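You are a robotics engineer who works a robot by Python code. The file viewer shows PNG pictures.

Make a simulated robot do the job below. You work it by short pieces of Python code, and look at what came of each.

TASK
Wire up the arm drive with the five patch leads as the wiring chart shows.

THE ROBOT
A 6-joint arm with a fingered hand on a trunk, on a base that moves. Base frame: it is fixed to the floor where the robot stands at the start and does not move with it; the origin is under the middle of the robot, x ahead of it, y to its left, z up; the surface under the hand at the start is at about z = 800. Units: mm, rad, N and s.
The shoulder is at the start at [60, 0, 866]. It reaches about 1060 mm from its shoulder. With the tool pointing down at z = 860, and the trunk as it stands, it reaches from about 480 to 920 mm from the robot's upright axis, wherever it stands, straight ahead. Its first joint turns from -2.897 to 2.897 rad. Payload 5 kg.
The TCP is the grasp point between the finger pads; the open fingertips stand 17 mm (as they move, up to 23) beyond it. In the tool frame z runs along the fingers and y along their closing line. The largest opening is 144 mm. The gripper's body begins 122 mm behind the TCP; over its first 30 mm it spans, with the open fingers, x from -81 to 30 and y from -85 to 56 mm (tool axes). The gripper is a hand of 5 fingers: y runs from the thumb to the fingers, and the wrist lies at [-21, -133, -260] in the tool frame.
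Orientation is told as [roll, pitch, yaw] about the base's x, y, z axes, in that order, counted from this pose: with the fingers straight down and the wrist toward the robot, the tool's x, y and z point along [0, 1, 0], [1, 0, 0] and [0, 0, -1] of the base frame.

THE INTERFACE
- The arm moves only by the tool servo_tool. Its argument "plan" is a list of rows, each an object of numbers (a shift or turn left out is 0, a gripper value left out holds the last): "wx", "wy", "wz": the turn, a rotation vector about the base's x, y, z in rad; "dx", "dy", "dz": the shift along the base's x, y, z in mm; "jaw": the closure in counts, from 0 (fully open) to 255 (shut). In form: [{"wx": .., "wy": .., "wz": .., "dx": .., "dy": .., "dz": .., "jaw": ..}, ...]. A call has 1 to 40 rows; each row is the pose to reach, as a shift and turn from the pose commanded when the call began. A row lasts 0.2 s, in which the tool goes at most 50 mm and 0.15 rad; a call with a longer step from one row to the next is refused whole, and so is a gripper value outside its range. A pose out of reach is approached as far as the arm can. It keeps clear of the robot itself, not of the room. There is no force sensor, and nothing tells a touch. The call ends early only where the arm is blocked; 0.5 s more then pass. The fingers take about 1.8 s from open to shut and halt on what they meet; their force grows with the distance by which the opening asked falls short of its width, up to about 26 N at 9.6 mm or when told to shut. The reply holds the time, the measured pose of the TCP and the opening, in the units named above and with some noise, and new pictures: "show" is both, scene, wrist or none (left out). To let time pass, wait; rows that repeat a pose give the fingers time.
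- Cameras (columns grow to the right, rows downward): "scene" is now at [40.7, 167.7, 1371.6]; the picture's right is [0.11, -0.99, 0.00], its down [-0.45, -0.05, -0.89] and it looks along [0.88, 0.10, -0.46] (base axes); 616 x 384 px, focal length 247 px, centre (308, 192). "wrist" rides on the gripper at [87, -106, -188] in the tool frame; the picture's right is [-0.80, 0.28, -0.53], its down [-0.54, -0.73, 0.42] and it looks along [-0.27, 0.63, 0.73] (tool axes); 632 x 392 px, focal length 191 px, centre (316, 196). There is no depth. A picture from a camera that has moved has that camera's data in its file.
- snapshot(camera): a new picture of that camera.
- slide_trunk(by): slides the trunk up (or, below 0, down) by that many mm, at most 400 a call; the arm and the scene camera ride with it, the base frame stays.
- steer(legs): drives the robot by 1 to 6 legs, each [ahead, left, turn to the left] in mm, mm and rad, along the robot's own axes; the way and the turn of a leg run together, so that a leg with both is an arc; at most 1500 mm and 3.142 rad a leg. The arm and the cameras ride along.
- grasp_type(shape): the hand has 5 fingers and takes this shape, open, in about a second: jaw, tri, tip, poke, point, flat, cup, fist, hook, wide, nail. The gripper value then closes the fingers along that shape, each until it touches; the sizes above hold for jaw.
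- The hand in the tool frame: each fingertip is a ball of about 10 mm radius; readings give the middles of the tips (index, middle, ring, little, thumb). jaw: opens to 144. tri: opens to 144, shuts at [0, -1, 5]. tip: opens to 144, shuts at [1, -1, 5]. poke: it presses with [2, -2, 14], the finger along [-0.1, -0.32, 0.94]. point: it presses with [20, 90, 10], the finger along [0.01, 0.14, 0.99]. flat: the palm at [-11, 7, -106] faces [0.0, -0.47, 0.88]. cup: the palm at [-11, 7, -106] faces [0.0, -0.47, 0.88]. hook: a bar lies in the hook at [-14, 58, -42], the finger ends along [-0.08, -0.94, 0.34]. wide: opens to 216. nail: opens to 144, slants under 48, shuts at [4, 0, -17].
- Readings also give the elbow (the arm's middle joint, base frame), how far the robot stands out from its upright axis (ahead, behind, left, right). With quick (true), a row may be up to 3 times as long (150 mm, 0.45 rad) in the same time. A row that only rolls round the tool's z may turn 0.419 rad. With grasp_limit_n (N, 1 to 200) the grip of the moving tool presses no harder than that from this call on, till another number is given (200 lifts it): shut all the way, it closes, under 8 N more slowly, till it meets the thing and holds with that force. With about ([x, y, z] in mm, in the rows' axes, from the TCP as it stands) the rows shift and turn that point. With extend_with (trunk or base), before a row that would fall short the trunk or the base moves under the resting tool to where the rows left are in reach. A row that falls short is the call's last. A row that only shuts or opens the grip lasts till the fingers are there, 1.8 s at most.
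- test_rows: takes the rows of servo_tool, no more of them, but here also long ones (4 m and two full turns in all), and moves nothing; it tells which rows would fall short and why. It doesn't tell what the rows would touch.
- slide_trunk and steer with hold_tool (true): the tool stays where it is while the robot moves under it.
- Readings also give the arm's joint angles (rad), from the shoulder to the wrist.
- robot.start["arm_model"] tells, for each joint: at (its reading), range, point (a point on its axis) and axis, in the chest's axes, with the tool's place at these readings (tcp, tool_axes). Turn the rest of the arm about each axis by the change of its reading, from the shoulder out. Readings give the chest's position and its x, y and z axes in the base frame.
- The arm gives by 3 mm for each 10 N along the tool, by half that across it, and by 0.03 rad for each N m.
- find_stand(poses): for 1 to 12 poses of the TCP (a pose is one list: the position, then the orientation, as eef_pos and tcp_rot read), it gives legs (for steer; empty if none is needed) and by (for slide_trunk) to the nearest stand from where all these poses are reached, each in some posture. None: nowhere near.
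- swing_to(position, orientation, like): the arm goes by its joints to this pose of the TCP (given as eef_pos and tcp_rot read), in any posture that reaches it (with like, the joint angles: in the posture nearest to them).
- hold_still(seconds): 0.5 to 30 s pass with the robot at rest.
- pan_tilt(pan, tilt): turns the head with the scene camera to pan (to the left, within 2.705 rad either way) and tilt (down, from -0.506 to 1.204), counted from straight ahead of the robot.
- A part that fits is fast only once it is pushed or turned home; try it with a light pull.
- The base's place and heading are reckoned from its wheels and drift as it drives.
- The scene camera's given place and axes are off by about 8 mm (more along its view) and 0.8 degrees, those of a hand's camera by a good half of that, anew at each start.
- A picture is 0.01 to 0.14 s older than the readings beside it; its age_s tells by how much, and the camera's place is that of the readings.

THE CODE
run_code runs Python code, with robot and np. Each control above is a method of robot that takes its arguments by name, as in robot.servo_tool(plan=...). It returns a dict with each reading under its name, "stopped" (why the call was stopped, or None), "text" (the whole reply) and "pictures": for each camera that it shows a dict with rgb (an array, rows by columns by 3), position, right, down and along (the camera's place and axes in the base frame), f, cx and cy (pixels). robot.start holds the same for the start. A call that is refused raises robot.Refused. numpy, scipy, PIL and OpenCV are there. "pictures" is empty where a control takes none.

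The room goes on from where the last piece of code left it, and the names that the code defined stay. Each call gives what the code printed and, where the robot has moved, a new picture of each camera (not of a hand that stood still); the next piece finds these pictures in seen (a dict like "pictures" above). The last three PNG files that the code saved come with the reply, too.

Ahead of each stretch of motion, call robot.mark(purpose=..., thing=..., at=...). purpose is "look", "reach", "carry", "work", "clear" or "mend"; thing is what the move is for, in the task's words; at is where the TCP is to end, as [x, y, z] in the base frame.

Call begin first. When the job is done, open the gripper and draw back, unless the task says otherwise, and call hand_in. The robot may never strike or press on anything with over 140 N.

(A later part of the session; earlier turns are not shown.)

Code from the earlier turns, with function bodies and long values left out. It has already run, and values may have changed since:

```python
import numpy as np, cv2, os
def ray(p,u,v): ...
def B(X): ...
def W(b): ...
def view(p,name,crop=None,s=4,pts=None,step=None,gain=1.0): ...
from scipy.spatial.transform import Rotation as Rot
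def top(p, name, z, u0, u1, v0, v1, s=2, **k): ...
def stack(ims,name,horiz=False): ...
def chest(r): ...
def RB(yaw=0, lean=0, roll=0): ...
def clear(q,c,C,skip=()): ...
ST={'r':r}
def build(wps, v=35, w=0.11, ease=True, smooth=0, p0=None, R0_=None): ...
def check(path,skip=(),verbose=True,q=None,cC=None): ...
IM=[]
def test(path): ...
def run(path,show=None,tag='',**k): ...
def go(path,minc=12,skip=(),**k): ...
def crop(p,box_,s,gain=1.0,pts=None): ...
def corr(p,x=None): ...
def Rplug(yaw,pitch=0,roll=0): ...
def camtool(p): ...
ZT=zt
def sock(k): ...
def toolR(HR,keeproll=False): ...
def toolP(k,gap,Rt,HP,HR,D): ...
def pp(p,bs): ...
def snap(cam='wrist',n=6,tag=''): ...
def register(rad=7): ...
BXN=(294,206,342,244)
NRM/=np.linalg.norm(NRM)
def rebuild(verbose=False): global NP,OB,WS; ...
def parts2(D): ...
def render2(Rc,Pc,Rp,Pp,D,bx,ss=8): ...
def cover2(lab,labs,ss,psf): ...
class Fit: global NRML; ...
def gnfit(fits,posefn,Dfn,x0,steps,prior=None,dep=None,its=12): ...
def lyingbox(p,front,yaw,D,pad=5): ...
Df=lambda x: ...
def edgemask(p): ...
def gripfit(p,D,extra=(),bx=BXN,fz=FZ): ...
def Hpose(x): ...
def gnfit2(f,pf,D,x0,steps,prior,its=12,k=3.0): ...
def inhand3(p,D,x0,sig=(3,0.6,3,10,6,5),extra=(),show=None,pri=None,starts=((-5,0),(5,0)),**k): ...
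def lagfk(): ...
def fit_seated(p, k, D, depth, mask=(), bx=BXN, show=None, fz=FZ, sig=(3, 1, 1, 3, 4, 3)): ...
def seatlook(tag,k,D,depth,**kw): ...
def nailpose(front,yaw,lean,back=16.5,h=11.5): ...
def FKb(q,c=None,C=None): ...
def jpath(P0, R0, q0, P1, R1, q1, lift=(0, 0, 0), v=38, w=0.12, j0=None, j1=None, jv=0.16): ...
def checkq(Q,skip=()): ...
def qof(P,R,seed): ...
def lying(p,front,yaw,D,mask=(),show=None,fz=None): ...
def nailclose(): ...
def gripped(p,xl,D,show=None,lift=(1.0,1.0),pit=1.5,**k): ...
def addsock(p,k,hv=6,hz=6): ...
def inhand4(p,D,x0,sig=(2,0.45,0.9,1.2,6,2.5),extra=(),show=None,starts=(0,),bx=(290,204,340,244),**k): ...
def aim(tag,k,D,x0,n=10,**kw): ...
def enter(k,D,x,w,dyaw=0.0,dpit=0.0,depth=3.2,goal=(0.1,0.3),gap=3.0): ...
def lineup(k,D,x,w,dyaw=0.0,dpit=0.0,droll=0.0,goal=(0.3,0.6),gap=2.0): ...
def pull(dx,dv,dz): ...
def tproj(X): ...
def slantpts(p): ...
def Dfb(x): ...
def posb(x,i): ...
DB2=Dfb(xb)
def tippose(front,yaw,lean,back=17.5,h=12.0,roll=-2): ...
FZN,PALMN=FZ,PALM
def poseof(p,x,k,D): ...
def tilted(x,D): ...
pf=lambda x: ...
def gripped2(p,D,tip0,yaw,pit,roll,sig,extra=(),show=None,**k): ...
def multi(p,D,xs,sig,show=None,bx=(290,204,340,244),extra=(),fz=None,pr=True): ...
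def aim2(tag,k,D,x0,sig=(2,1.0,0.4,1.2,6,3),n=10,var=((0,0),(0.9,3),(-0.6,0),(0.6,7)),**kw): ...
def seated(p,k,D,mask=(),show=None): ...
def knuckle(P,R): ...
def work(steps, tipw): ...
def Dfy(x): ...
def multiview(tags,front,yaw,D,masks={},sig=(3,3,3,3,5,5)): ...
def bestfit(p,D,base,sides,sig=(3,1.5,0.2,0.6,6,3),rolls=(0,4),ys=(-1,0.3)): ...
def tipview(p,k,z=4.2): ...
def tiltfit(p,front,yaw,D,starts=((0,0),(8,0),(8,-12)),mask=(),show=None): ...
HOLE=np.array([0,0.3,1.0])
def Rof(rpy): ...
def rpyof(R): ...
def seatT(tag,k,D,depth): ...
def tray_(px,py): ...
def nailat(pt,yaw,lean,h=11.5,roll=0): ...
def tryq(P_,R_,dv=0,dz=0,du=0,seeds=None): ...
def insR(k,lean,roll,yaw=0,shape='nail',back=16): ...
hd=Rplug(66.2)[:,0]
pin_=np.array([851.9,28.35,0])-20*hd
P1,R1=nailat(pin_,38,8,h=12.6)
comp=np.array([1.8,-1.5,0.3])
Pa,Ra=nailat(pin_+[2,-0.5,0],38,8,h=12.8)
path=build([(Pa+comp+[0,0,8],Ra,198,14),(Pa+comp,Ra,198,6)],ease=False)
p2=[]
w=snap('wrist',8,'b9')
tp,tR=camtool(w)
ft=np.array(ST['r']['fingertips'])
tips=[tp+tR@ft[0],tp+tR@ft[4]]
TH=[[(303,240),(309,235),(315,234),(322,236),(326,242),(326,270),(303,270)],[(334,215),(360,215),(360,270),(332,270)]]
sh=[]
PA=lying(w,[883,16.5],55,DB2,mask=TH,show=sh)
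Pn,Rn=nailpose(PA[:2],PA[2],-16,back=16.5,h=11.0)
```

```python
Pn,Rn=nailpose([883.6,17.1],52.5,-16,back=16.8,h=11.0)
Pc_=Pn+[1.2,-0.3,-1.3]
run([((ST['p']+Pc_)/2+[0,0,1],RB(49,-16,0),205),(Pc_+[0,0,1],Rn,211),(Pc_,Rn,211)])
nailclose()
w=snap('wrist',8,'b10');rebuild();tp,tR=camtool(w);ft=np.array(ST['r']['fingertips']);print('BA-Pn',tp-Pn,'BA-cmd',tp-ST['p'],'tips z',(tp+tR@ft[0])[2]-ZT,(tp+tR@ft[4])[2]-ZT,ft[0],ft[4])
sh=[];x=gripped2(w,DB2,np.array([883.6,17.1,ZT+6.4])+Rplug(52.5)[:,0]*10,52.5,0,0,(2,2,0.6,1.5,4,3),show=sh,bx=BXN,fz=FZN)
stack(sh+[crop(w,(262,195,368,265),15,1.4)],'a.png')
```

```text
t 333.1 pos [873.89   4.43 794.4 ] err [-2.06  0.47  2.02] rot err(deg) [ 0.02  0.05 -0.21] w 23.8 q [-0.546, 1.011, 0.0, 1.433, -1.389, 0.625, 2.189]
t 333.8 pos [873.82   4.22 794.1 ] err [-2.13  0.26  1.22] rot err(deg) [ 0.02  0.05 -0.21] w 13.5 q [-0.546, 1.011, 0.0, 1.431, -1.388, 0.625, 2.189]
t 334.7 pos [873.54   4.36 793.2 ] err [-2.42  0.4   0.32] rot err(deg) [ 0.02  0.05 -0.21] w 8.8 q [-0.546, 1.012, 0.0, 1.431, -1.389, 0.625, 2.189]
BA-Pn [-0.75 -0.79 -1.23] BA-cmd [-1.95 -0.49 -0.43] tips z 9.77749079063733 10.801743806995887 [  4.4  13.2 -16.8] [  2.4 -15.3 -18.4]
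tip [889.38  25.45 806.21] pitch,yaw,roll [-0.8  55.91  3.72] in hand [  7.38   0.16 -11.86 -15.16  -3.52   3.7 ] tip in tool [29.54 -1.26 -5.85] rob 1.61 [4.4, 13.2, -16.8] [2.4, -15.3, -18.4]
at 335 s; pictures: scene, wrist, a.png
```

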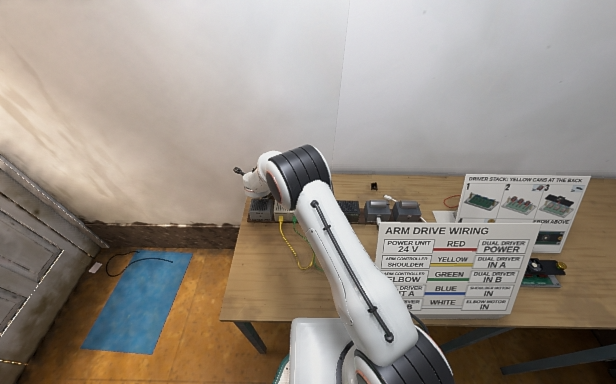

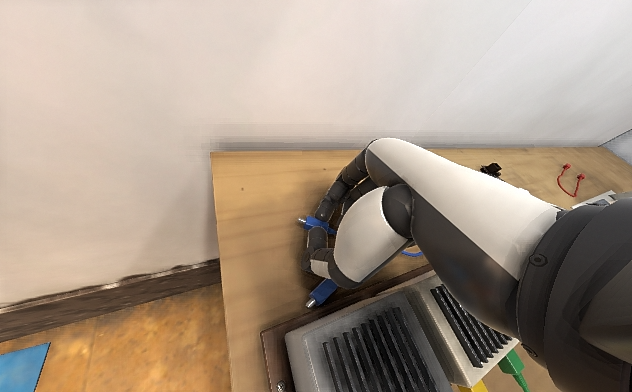

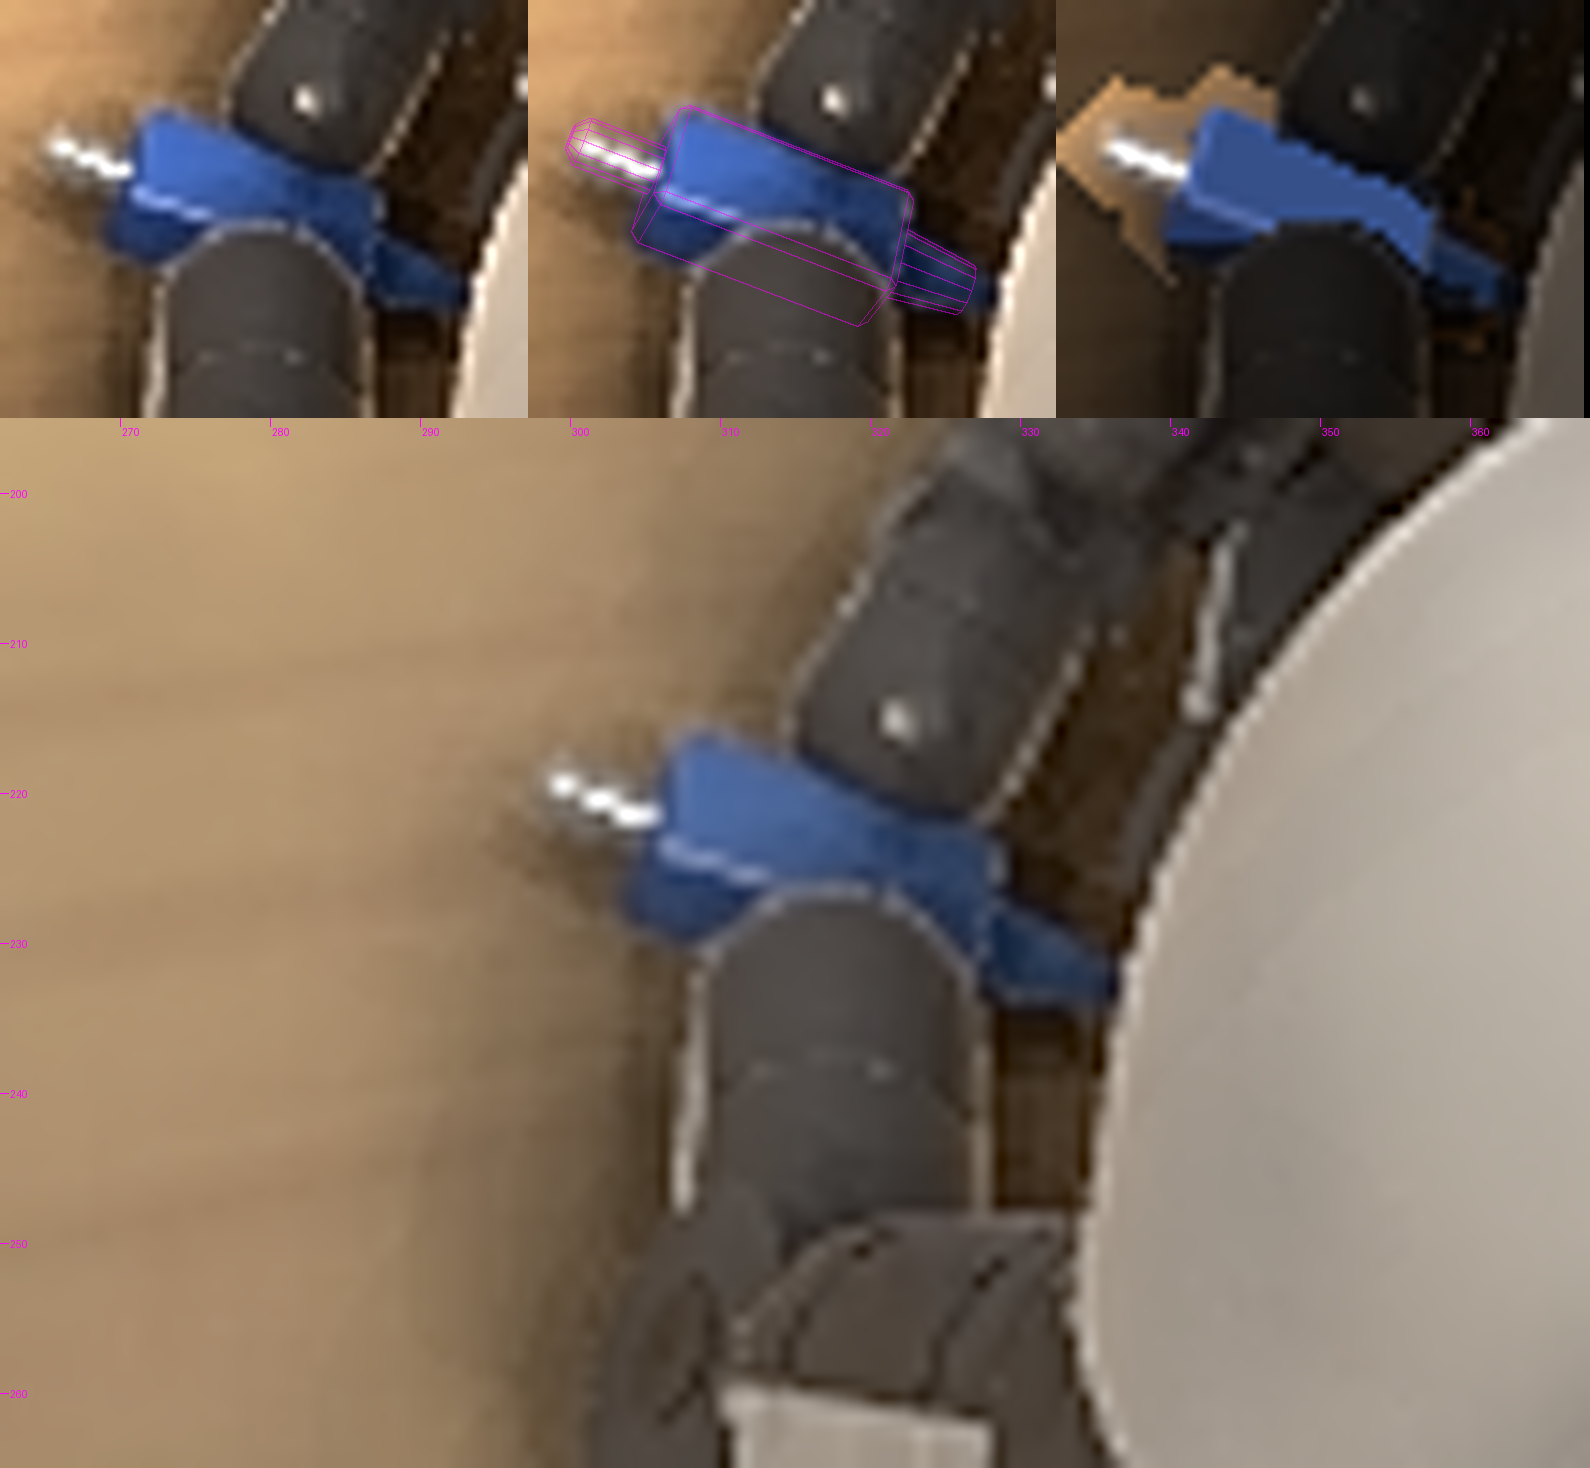

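```python
robot.mark(purpose='carry',thing='blue lead plug to DUAL DRIVER OUT A',at=W(sock('OUTA')+[-30,0,-15]).tolist())
p=ST['p'].copy();Rn=ST['R']
lift=build([(p+[0,0,16],Rn,255,8),(p+[6,-10,70],Rn,255,18),(np.array([905,-75,1060.]),Rn,255,30),(np.array([922,-165,1195.]),Rn,255,26),(np.array([924,-185,1256.]),Rn,255,14)],smooth=1)
go(lift,minc=5)
w=snap('wrist',8,'b11');s_=snap('scene',4,'b11s');register();rebuild();ft=np.array(ST['r']['fingertips']);print(ft[0],ft[4],camtool(w)[0]-ST['p'])
stack([crop(IM[-3],(280,205,340,255),15,1.3),crop(w,(280,205,340,255),15,1.3)],'a.png',horiz=True)
view(w,'b.png',(240,200,440,392),6)
```

```text
rows 25 maxdq 0.08 qend [-0.22  0.41  0.    1.22 -0.71  1.1   0.82] bad [] {'dev': (11, 'hand', 0), 'wall': (37, 'hand', 22)}
t 340.2 pos [ 922.15 -185.23 1257.1 ] err [-1.85 -0.23  1.1 ] rot err(deg) [ 0.05  0.18 -0.21] w 8.2 q [-0.223, 0.403, 0.0, 1.218, -0.712, 1.103, 0.829]
register n 18 shift [ 1.14 -1.56] deg 0.151 res 0.61
[  4.4  13.2 -16.8] [  2.4 -15.3 -18.4] [-2.69 -0.1   0.33]
at 341 s; pictures: scene, wrist, a.png, b.png
```

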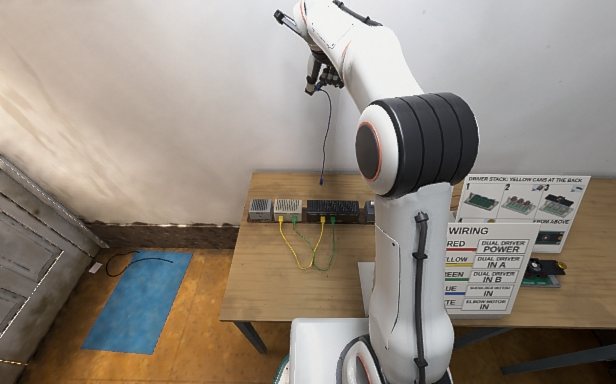

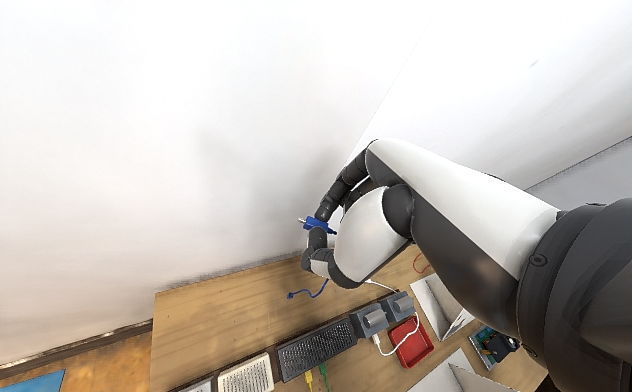

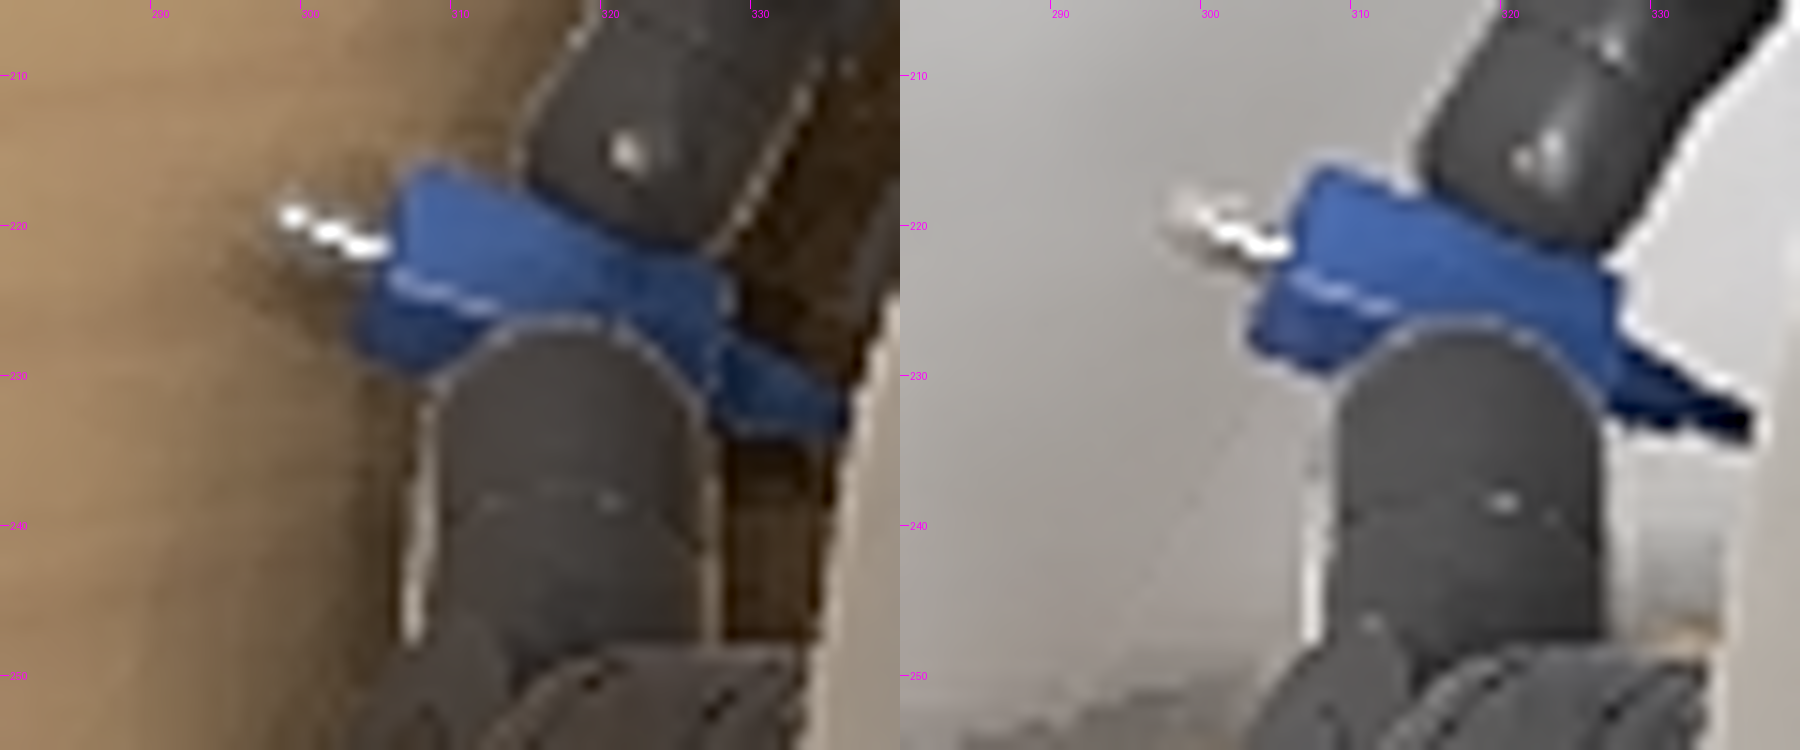

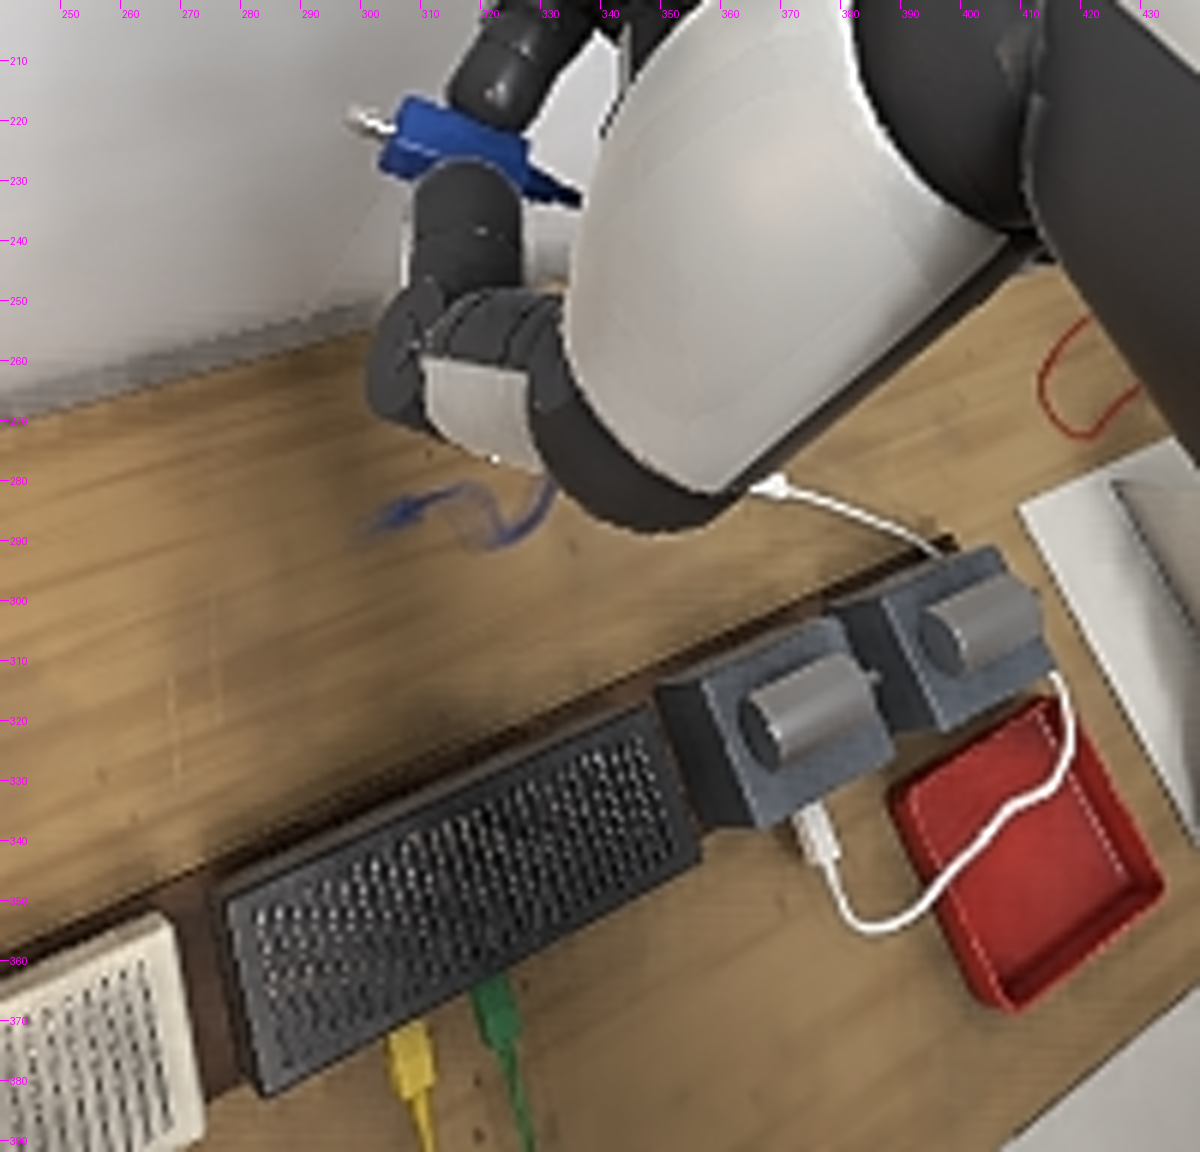

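```python
w2=snap('wrist',1,'tmp');s2=snap('scene',1,'tmp');IM.pop();IM.pop()
def bluec(p,box):
    a=p['rgb'][box[1]:box[3],box[0]:box[2]];m=(a[...,2]-a[...,0]>25);yy,xx=np.nonzero(m);return xx+box[0]+.5,yy+box[1]+.5
view(s2,'a.png',(280,60,370,210),6);view(w2,'b.png',(270,260,350,310),10)
def tri(ps):
    A=np.zeros((3,3));b=np.zeros(3)
    for p,u_,v_ in ps:
        o,d=ray(corr(p),u_,v_);d=d/np.linalg.norm(d);M=np.eye(3)-np.outer(d,d);A+=M;b+=M@o
    return B(np.linalg.solve(A,b))
print(tri([(s2,322,182),(w2,306,286)]))
sh=[];o=multi(w,DB2,[x],(1,1,0.5,1.5,4,3),sh,bx=BXN);x=o[0][1];stack(sh,'c.png')
```

```text
[ 889.76 -242.92  871.56]
[  7.49  -0.12 -11.56 -13.84  -3.44   9.07] rob 1.213 tip [29.78 -1.5  -6.06]
at 343 s; pictures: a.png, b.png, c.png
```

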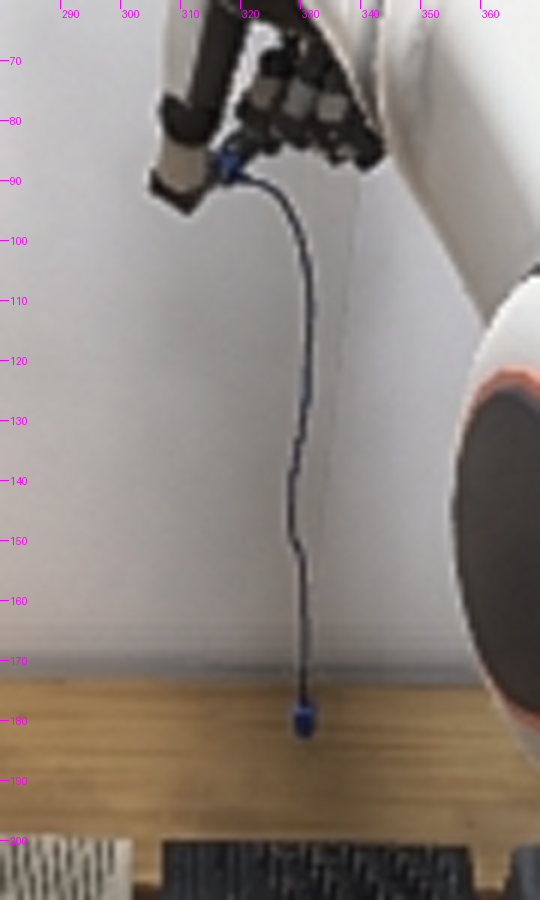

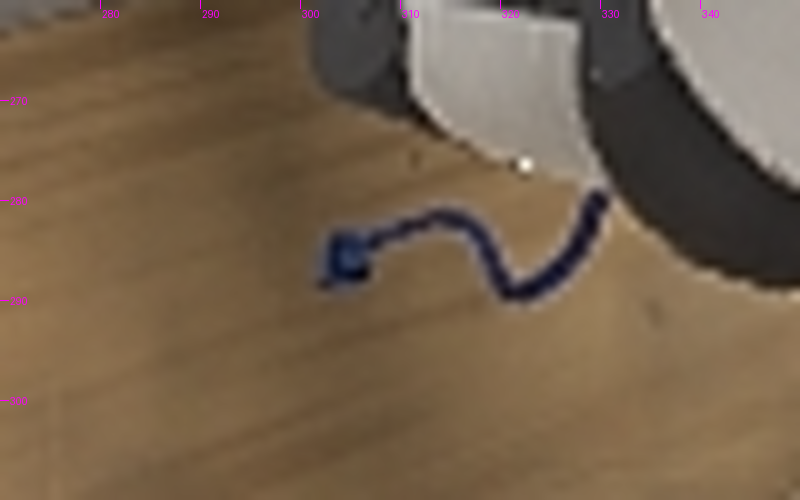

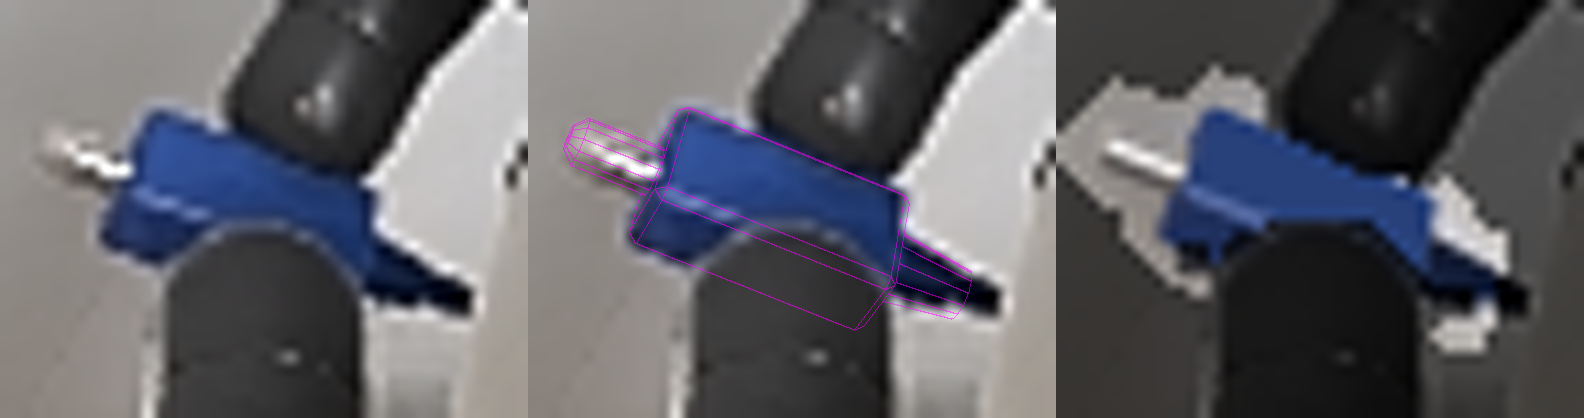

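```python
print(tri([(s2,330.5,180),(w2,304.5,285.5)]))
x=np.array([7.45,0.0,-11.7,-15.0,-3.5,4.0])
def insPose(k,x,D,gap,roll,up=0.0):
    HP,HR=Hpose(x);R=toolR(HR);R=Rot.from_rotvec(NRM*np.radians(roll)).as_matrix()@R;R=Rot.from_euler('y',-up,degrees=True).as_matrix()@R
    return toolP(k,gap,R,HP,HR,D)+HOLE,R
Pt,Rt=insPose('OUTA',x,DB2,16,22);print(Pt,Rot.from_matrix(Rt@np.diag([1,-1,-1.])).as_euler('ZXY',degrees=True))
lay=build([(np.array([946,-115,1240.]),RB(60,-16,-16),255,16),(np.array([946,-110,1210.]),RB(60,-16,-16),255,12),(np.array([885,-115,1188.]),RB(56,-16,-10),255,22),(np.array([800,-140,1120.]),RB(35,-16,0),255,30),(np.array([718,-215,1020.]),RB(10,-16,12),255,32),(np.array([672,-290,900.]),Rt,255,30),(Pt+[-6,0,8],Rt,255,20),(Pt,Rt,255,7)],smooth=1)
q,_,_=check(lay);print(test(lay)[:60])
```

```text
[ 899.33 -262.19  862.8 ]
[ 674.94 -296.13  830.58] [ -4.14  21.95 -13.58]
rows 30 maxdq 0.10 qend [-0.12  0.49  0.    2.22 -0.95  0.48  2.53] bad [] {'wall': (29, 'hand', 6), 'chart': (65, 'wrist', 27), 'foot': (67, 'hand', 28), 'dev': (31, 'hand', 29), 'motc': (66, 'hand', 29), 'mot': (43, 'hand', 29)}
every row is in reach
fingertips at the last pose, as now be
at 345 s; pictures: scene, wrist
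```

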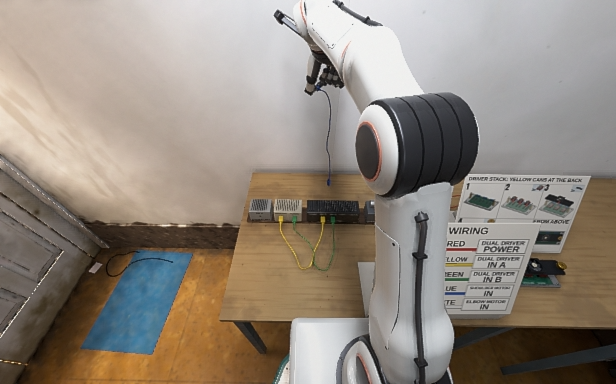

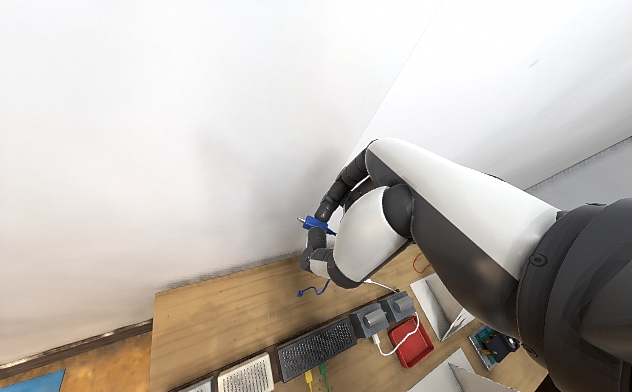

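```python
go(lay)
KN_=dict(bx=BXN,fz=FZN)
w,x=aim2('b12','OUTA',DB2,x,sig=(1,1,0.4,1.2,4,3),var=((0,0),(0.5,4)),**KN_)
s_=snap('scene',4,'b12s');view(w,'b.png',(150,60,480,392),4)
```

```text
rows 30 maxdq 0.10 qend [-0.12  0.49  0.    2.22 -0.95  0.48  2.53] bad [] {'wall': (29, 'hand', 6), 'chart': (65, 'wrist', 27), 'foot': (67, 'hand', 28), 'dev': (31, 'hand', 29), 'motc': (66, 'hand', 29), 'mot': (43, 'hand', 29)}
t 354.6 pos [ 673.39 -296.44  827.9 ] err [-1.55 -0.32 -2.68] rot err(deg) [-0.02 -0.26 -0.24] w 5.8 q [-0.12, 0.49, 0.0, 2.225, -0.967, 0.48, 2.552]
rot [-0.03 -0.2  -0.18] obs 94 w 5.8 [4.9, 12.2, -16.0] [5.1, -15.7, -17.0]
[  8.22  -0.88 -11.58 -14.26  -0.83   6.61] rob 1.594 tip [30.51 -1.21 -5.91]
[  8.34  -0.28 -11.61 -14.02   1.94   3.5 ] rob 1.515 tip [30.64  0.5  -6.04]
tip-sock [-17.53  -1.76  -0.19] yaw -6.0 up -0.9 roll 25.4 TCP-sock [-45.37   5.71 -12.23] lag [-2.22 -0.08 -1.15]
at 355 s; pictures: scene, wrist, a.png, b.png
```

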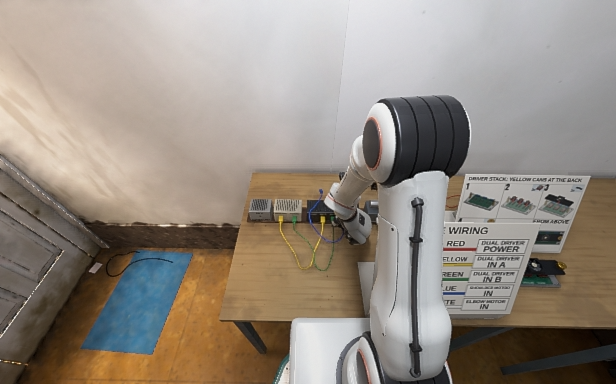

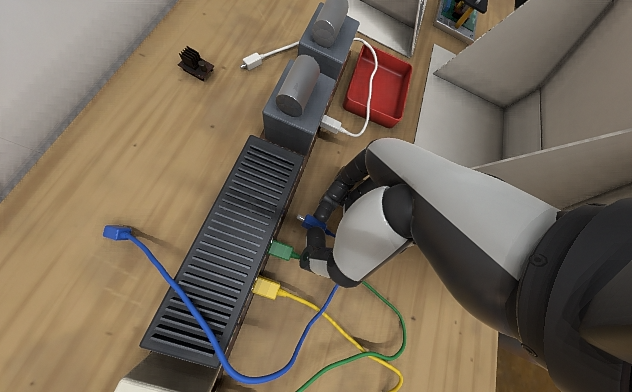

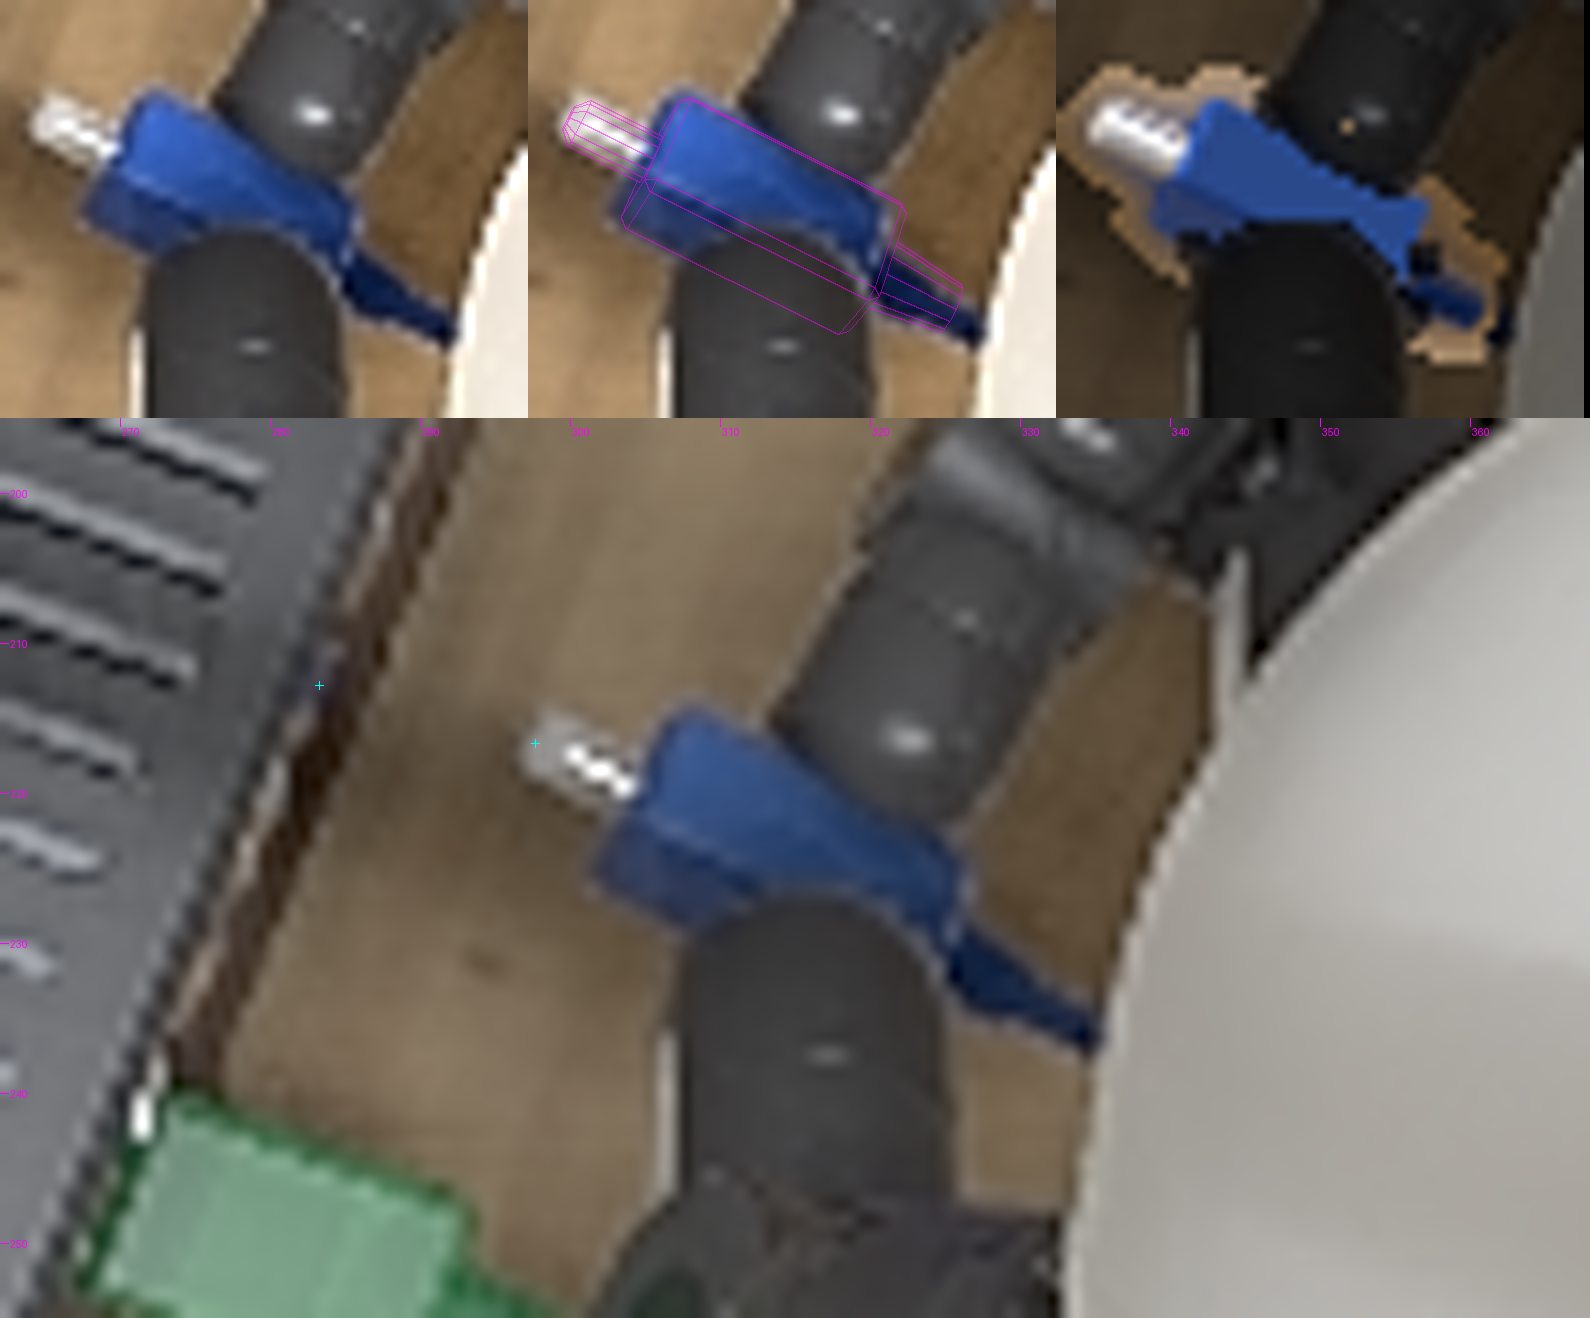

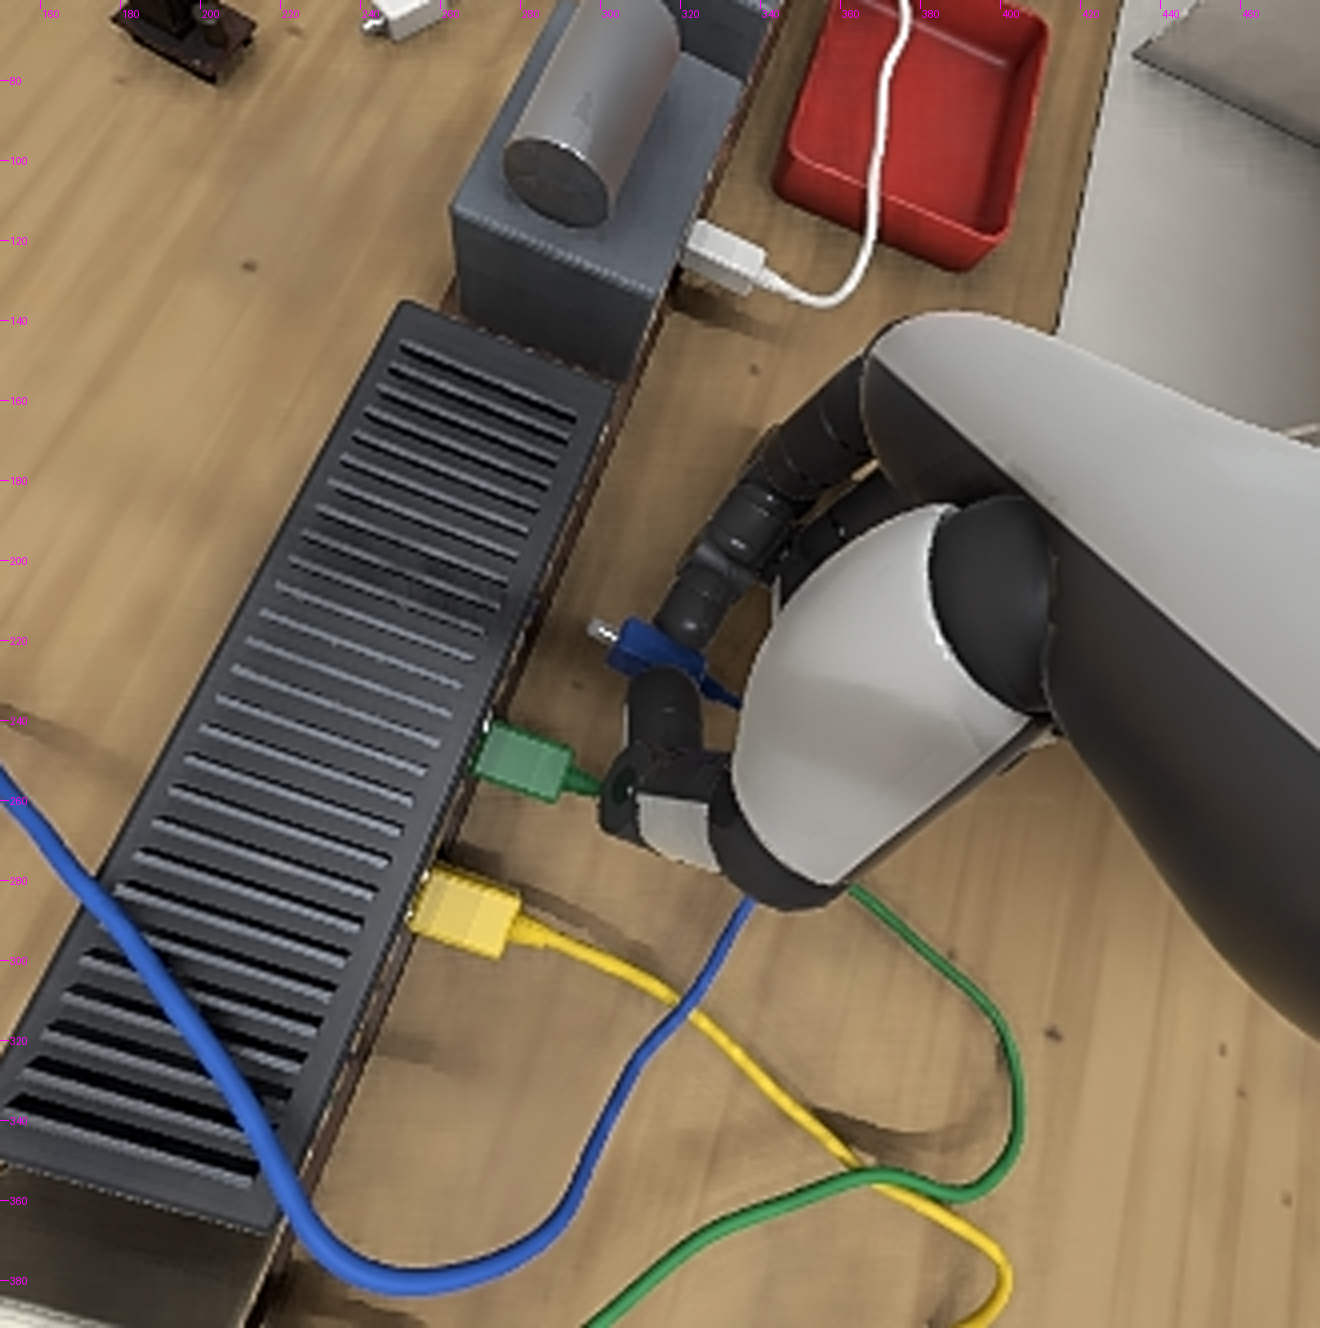

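```python
byt=lambda t:[p for p in IM if p['tag']==t][-1]
views=[(byt(t),0) for t in ('g20','g26','b1','b2','b4')]+[(byt(t),1) for t in ('b6','b7','b8')]
F0=[(854.4,53.4,80.5),(851.9,28.3,66.2)]
msk={'b8':[[(303,240),(309,235),(315,233),(322,235),(326,242),(326,270),(303,270)]]}
fs=[Fit(p['rgb'],lyingbox(p,F0[j][:2],F0[j][2],DB2),msk.get(p['tag'],()),1.0,8,(0.35,0.2)) for p,j in views];qq=[corr(p) for p,j in views]
keys=['L','W','H','c','nl','nr','bl','b0','b1']
def Df(x): d=dict(DB2);d.update({k:x[8+i] for i,k in enumerate(keys)});return d
def pf(x,i):
    j=views[i][1];return qq[i]['Rb'],qq[i]['Pb'],Rplug(x[4*j+2]),np.array([x[4*j],x[4*j+1],ZT+x[4*j+3]])
x0=np.r_[F0[0],6.0,F0[1],6.0,27.9,12.8,11.8,1.0,10,2.66,9,3.9,2.8]
xx,Cv=gnfit(fs,pf,Df,x0,[.25,.25,1,.25]*2+[.3]*9,(x0,[2,2,3,1]*2+[2,2,2,0.7,1,0.5,2,1,1]),its=10)
print(xx[:8],{k:round(v,2) for k,v in Df(xx).items()},np.sqrt(np.diag(Cv)),[round(f.rob,2) for f in fs])
stack([fs[i].show(pf(xx,i),Df(xx),9) for i in (0,2,3,6,7)],'a.png')
```

```text
[853.86  53.35  79.88   6.49 852.41  28.6   65.8    6.46] {'L': np.float64(27.53), 'W': np.float64(12.23), 'H': np.float64(12.74), 'c': np.float64(1.29), 'nl': np.float64(9.37), 'nr': np.float64(2.24), 'nf': 1.3, 'bl': np.float64(11.29), 'b0': np.float64(3.93), 'b1': np.float64(1.95)} [0.05 0.03 0.07 0.07 0.05 0.09 0.2  0.13 0.06 0.03 0.09 0.04 0.07 0.05 0.09 0.06 0.06] [np.float64(1.22), np.float64(1.06), np.float64(1.07), np.float64(1.24), np.float64(1.15), np.float64(0.88), np.float64(0.83), np.float64(0.96)]
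at 355 s; pictures: none, as the robot has not moved
```

```python
DB3=dict(L=27.5,W=12.4,H=12.6,c=1.3,nl=9.8,nr=2.55,nf=1.3,bl=11.3,b0=3.9,b1=2.0)
sh=[]
xg=gripped2(byt('b10'),DB3,np.array([883.6,17.1,ZT+6.6])+Rplug(52.5)[:,0]*10,54,0,0,(2,2,0.4,1.0,4,3),show=sh,bx=BXN,fz=FZN)
multi(byt('b11'),DB3,[xg],(1,1,0.5,3,4,6),sh,bx=BXN)
o=multi(w,DB3,[xg+[1,0,0,0,5,0],xg+[1,0,0,6,5,8],xg+[1,0,0,-6,5,8],xg+[1,0,0,0,5,16]],(1.5,1,0.6,6,5,8),sh,bx=BXN);stack(sh,'a.png')
```

```text
tip [889.21  25.49 806.45] pitch,yaw,roll [ 0.03 55.31  1.8 ] in hand [  7.61  -0.24 -12.39 -15.99  -2.93   1.73] tip in tool [29.5  -1.41 -6.12] rob 1.56 [4.4, 13.2, -16.8] [2.4, -15.3, -18.4]
[  7.78  -0.5  -11.99 -10.56  -6.42   4.39] rob 1.179 tip [30.06 -3.05 -7.83]
[  9.68  -0.67 -12.22 -16.81   4.8   -0.64] rob 1.349 tip [31.43  1.24 -5.65]
[  9.33  -1.   -12.27  -6.98   0.27   7.55] rob 1.384 tip [31.96 -0.9  -9.5 ]
[  9.63  -0.73 -12.24 -17.89   5.27  -6.46] rob 1.303 tip [31.23  1.37 -5.26]
[  9.35  -0.78 -12.26  -9.63   0.51  14.51] rob 1.391 tip [31.83 -0.58 -8.45]
at 355 s; pictures: a.png
```

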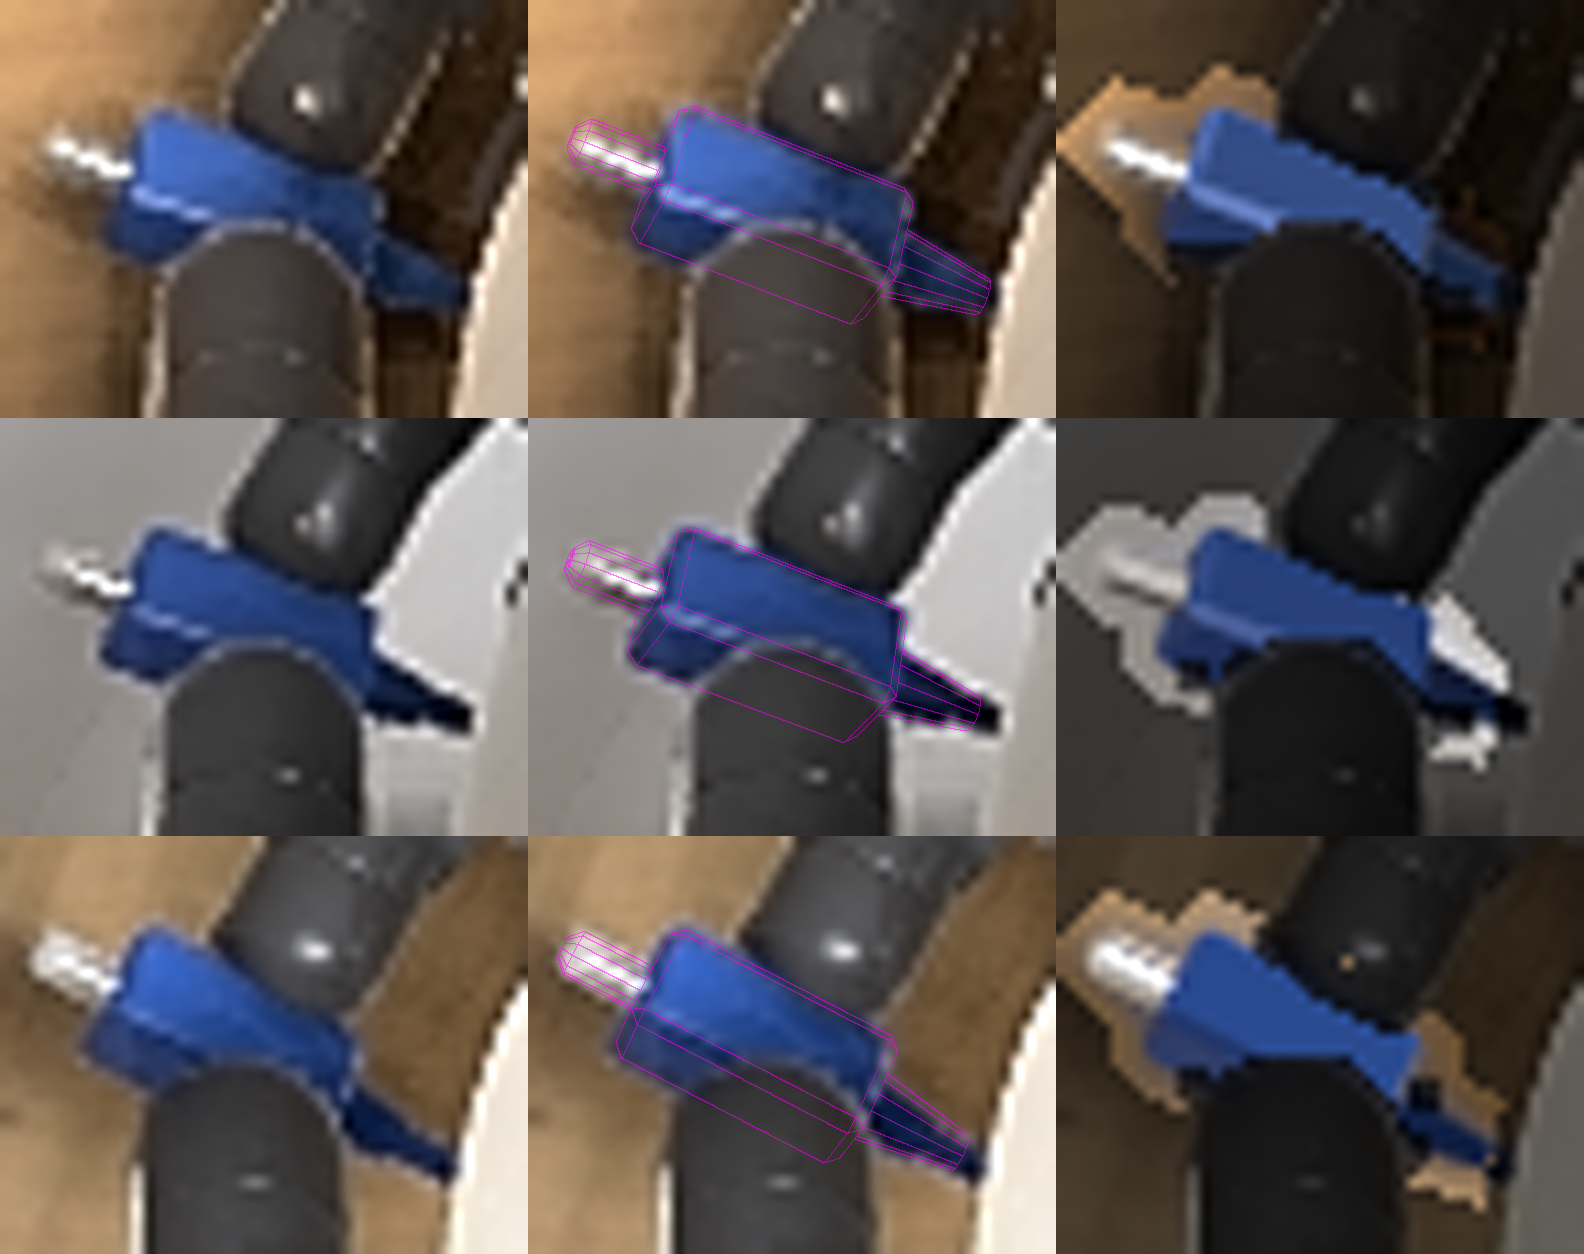

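```python
print(FZN,PALMN,BXN)
view(w,'a.png',(290,205,342,245),32,gain=1.5,step=5)
```

```text
[[(311.5, 205), (312.5, 214), (314, 218), (318, 222), (324, 224), (329, 223), (338, 208), (338, 195), (318, 195)], [(303, 252), (304, 236), (307, 229), (312, 225), (318, 224), (324, 226), (329, 232), (330, 252)]] [[(333, 252), (334.5, 238), (336, 230), (340, 219), (345, 208), (360, 208), (360, 252)]] (294, 206, 342, 244)
at 355 s; pictures: a.png
```

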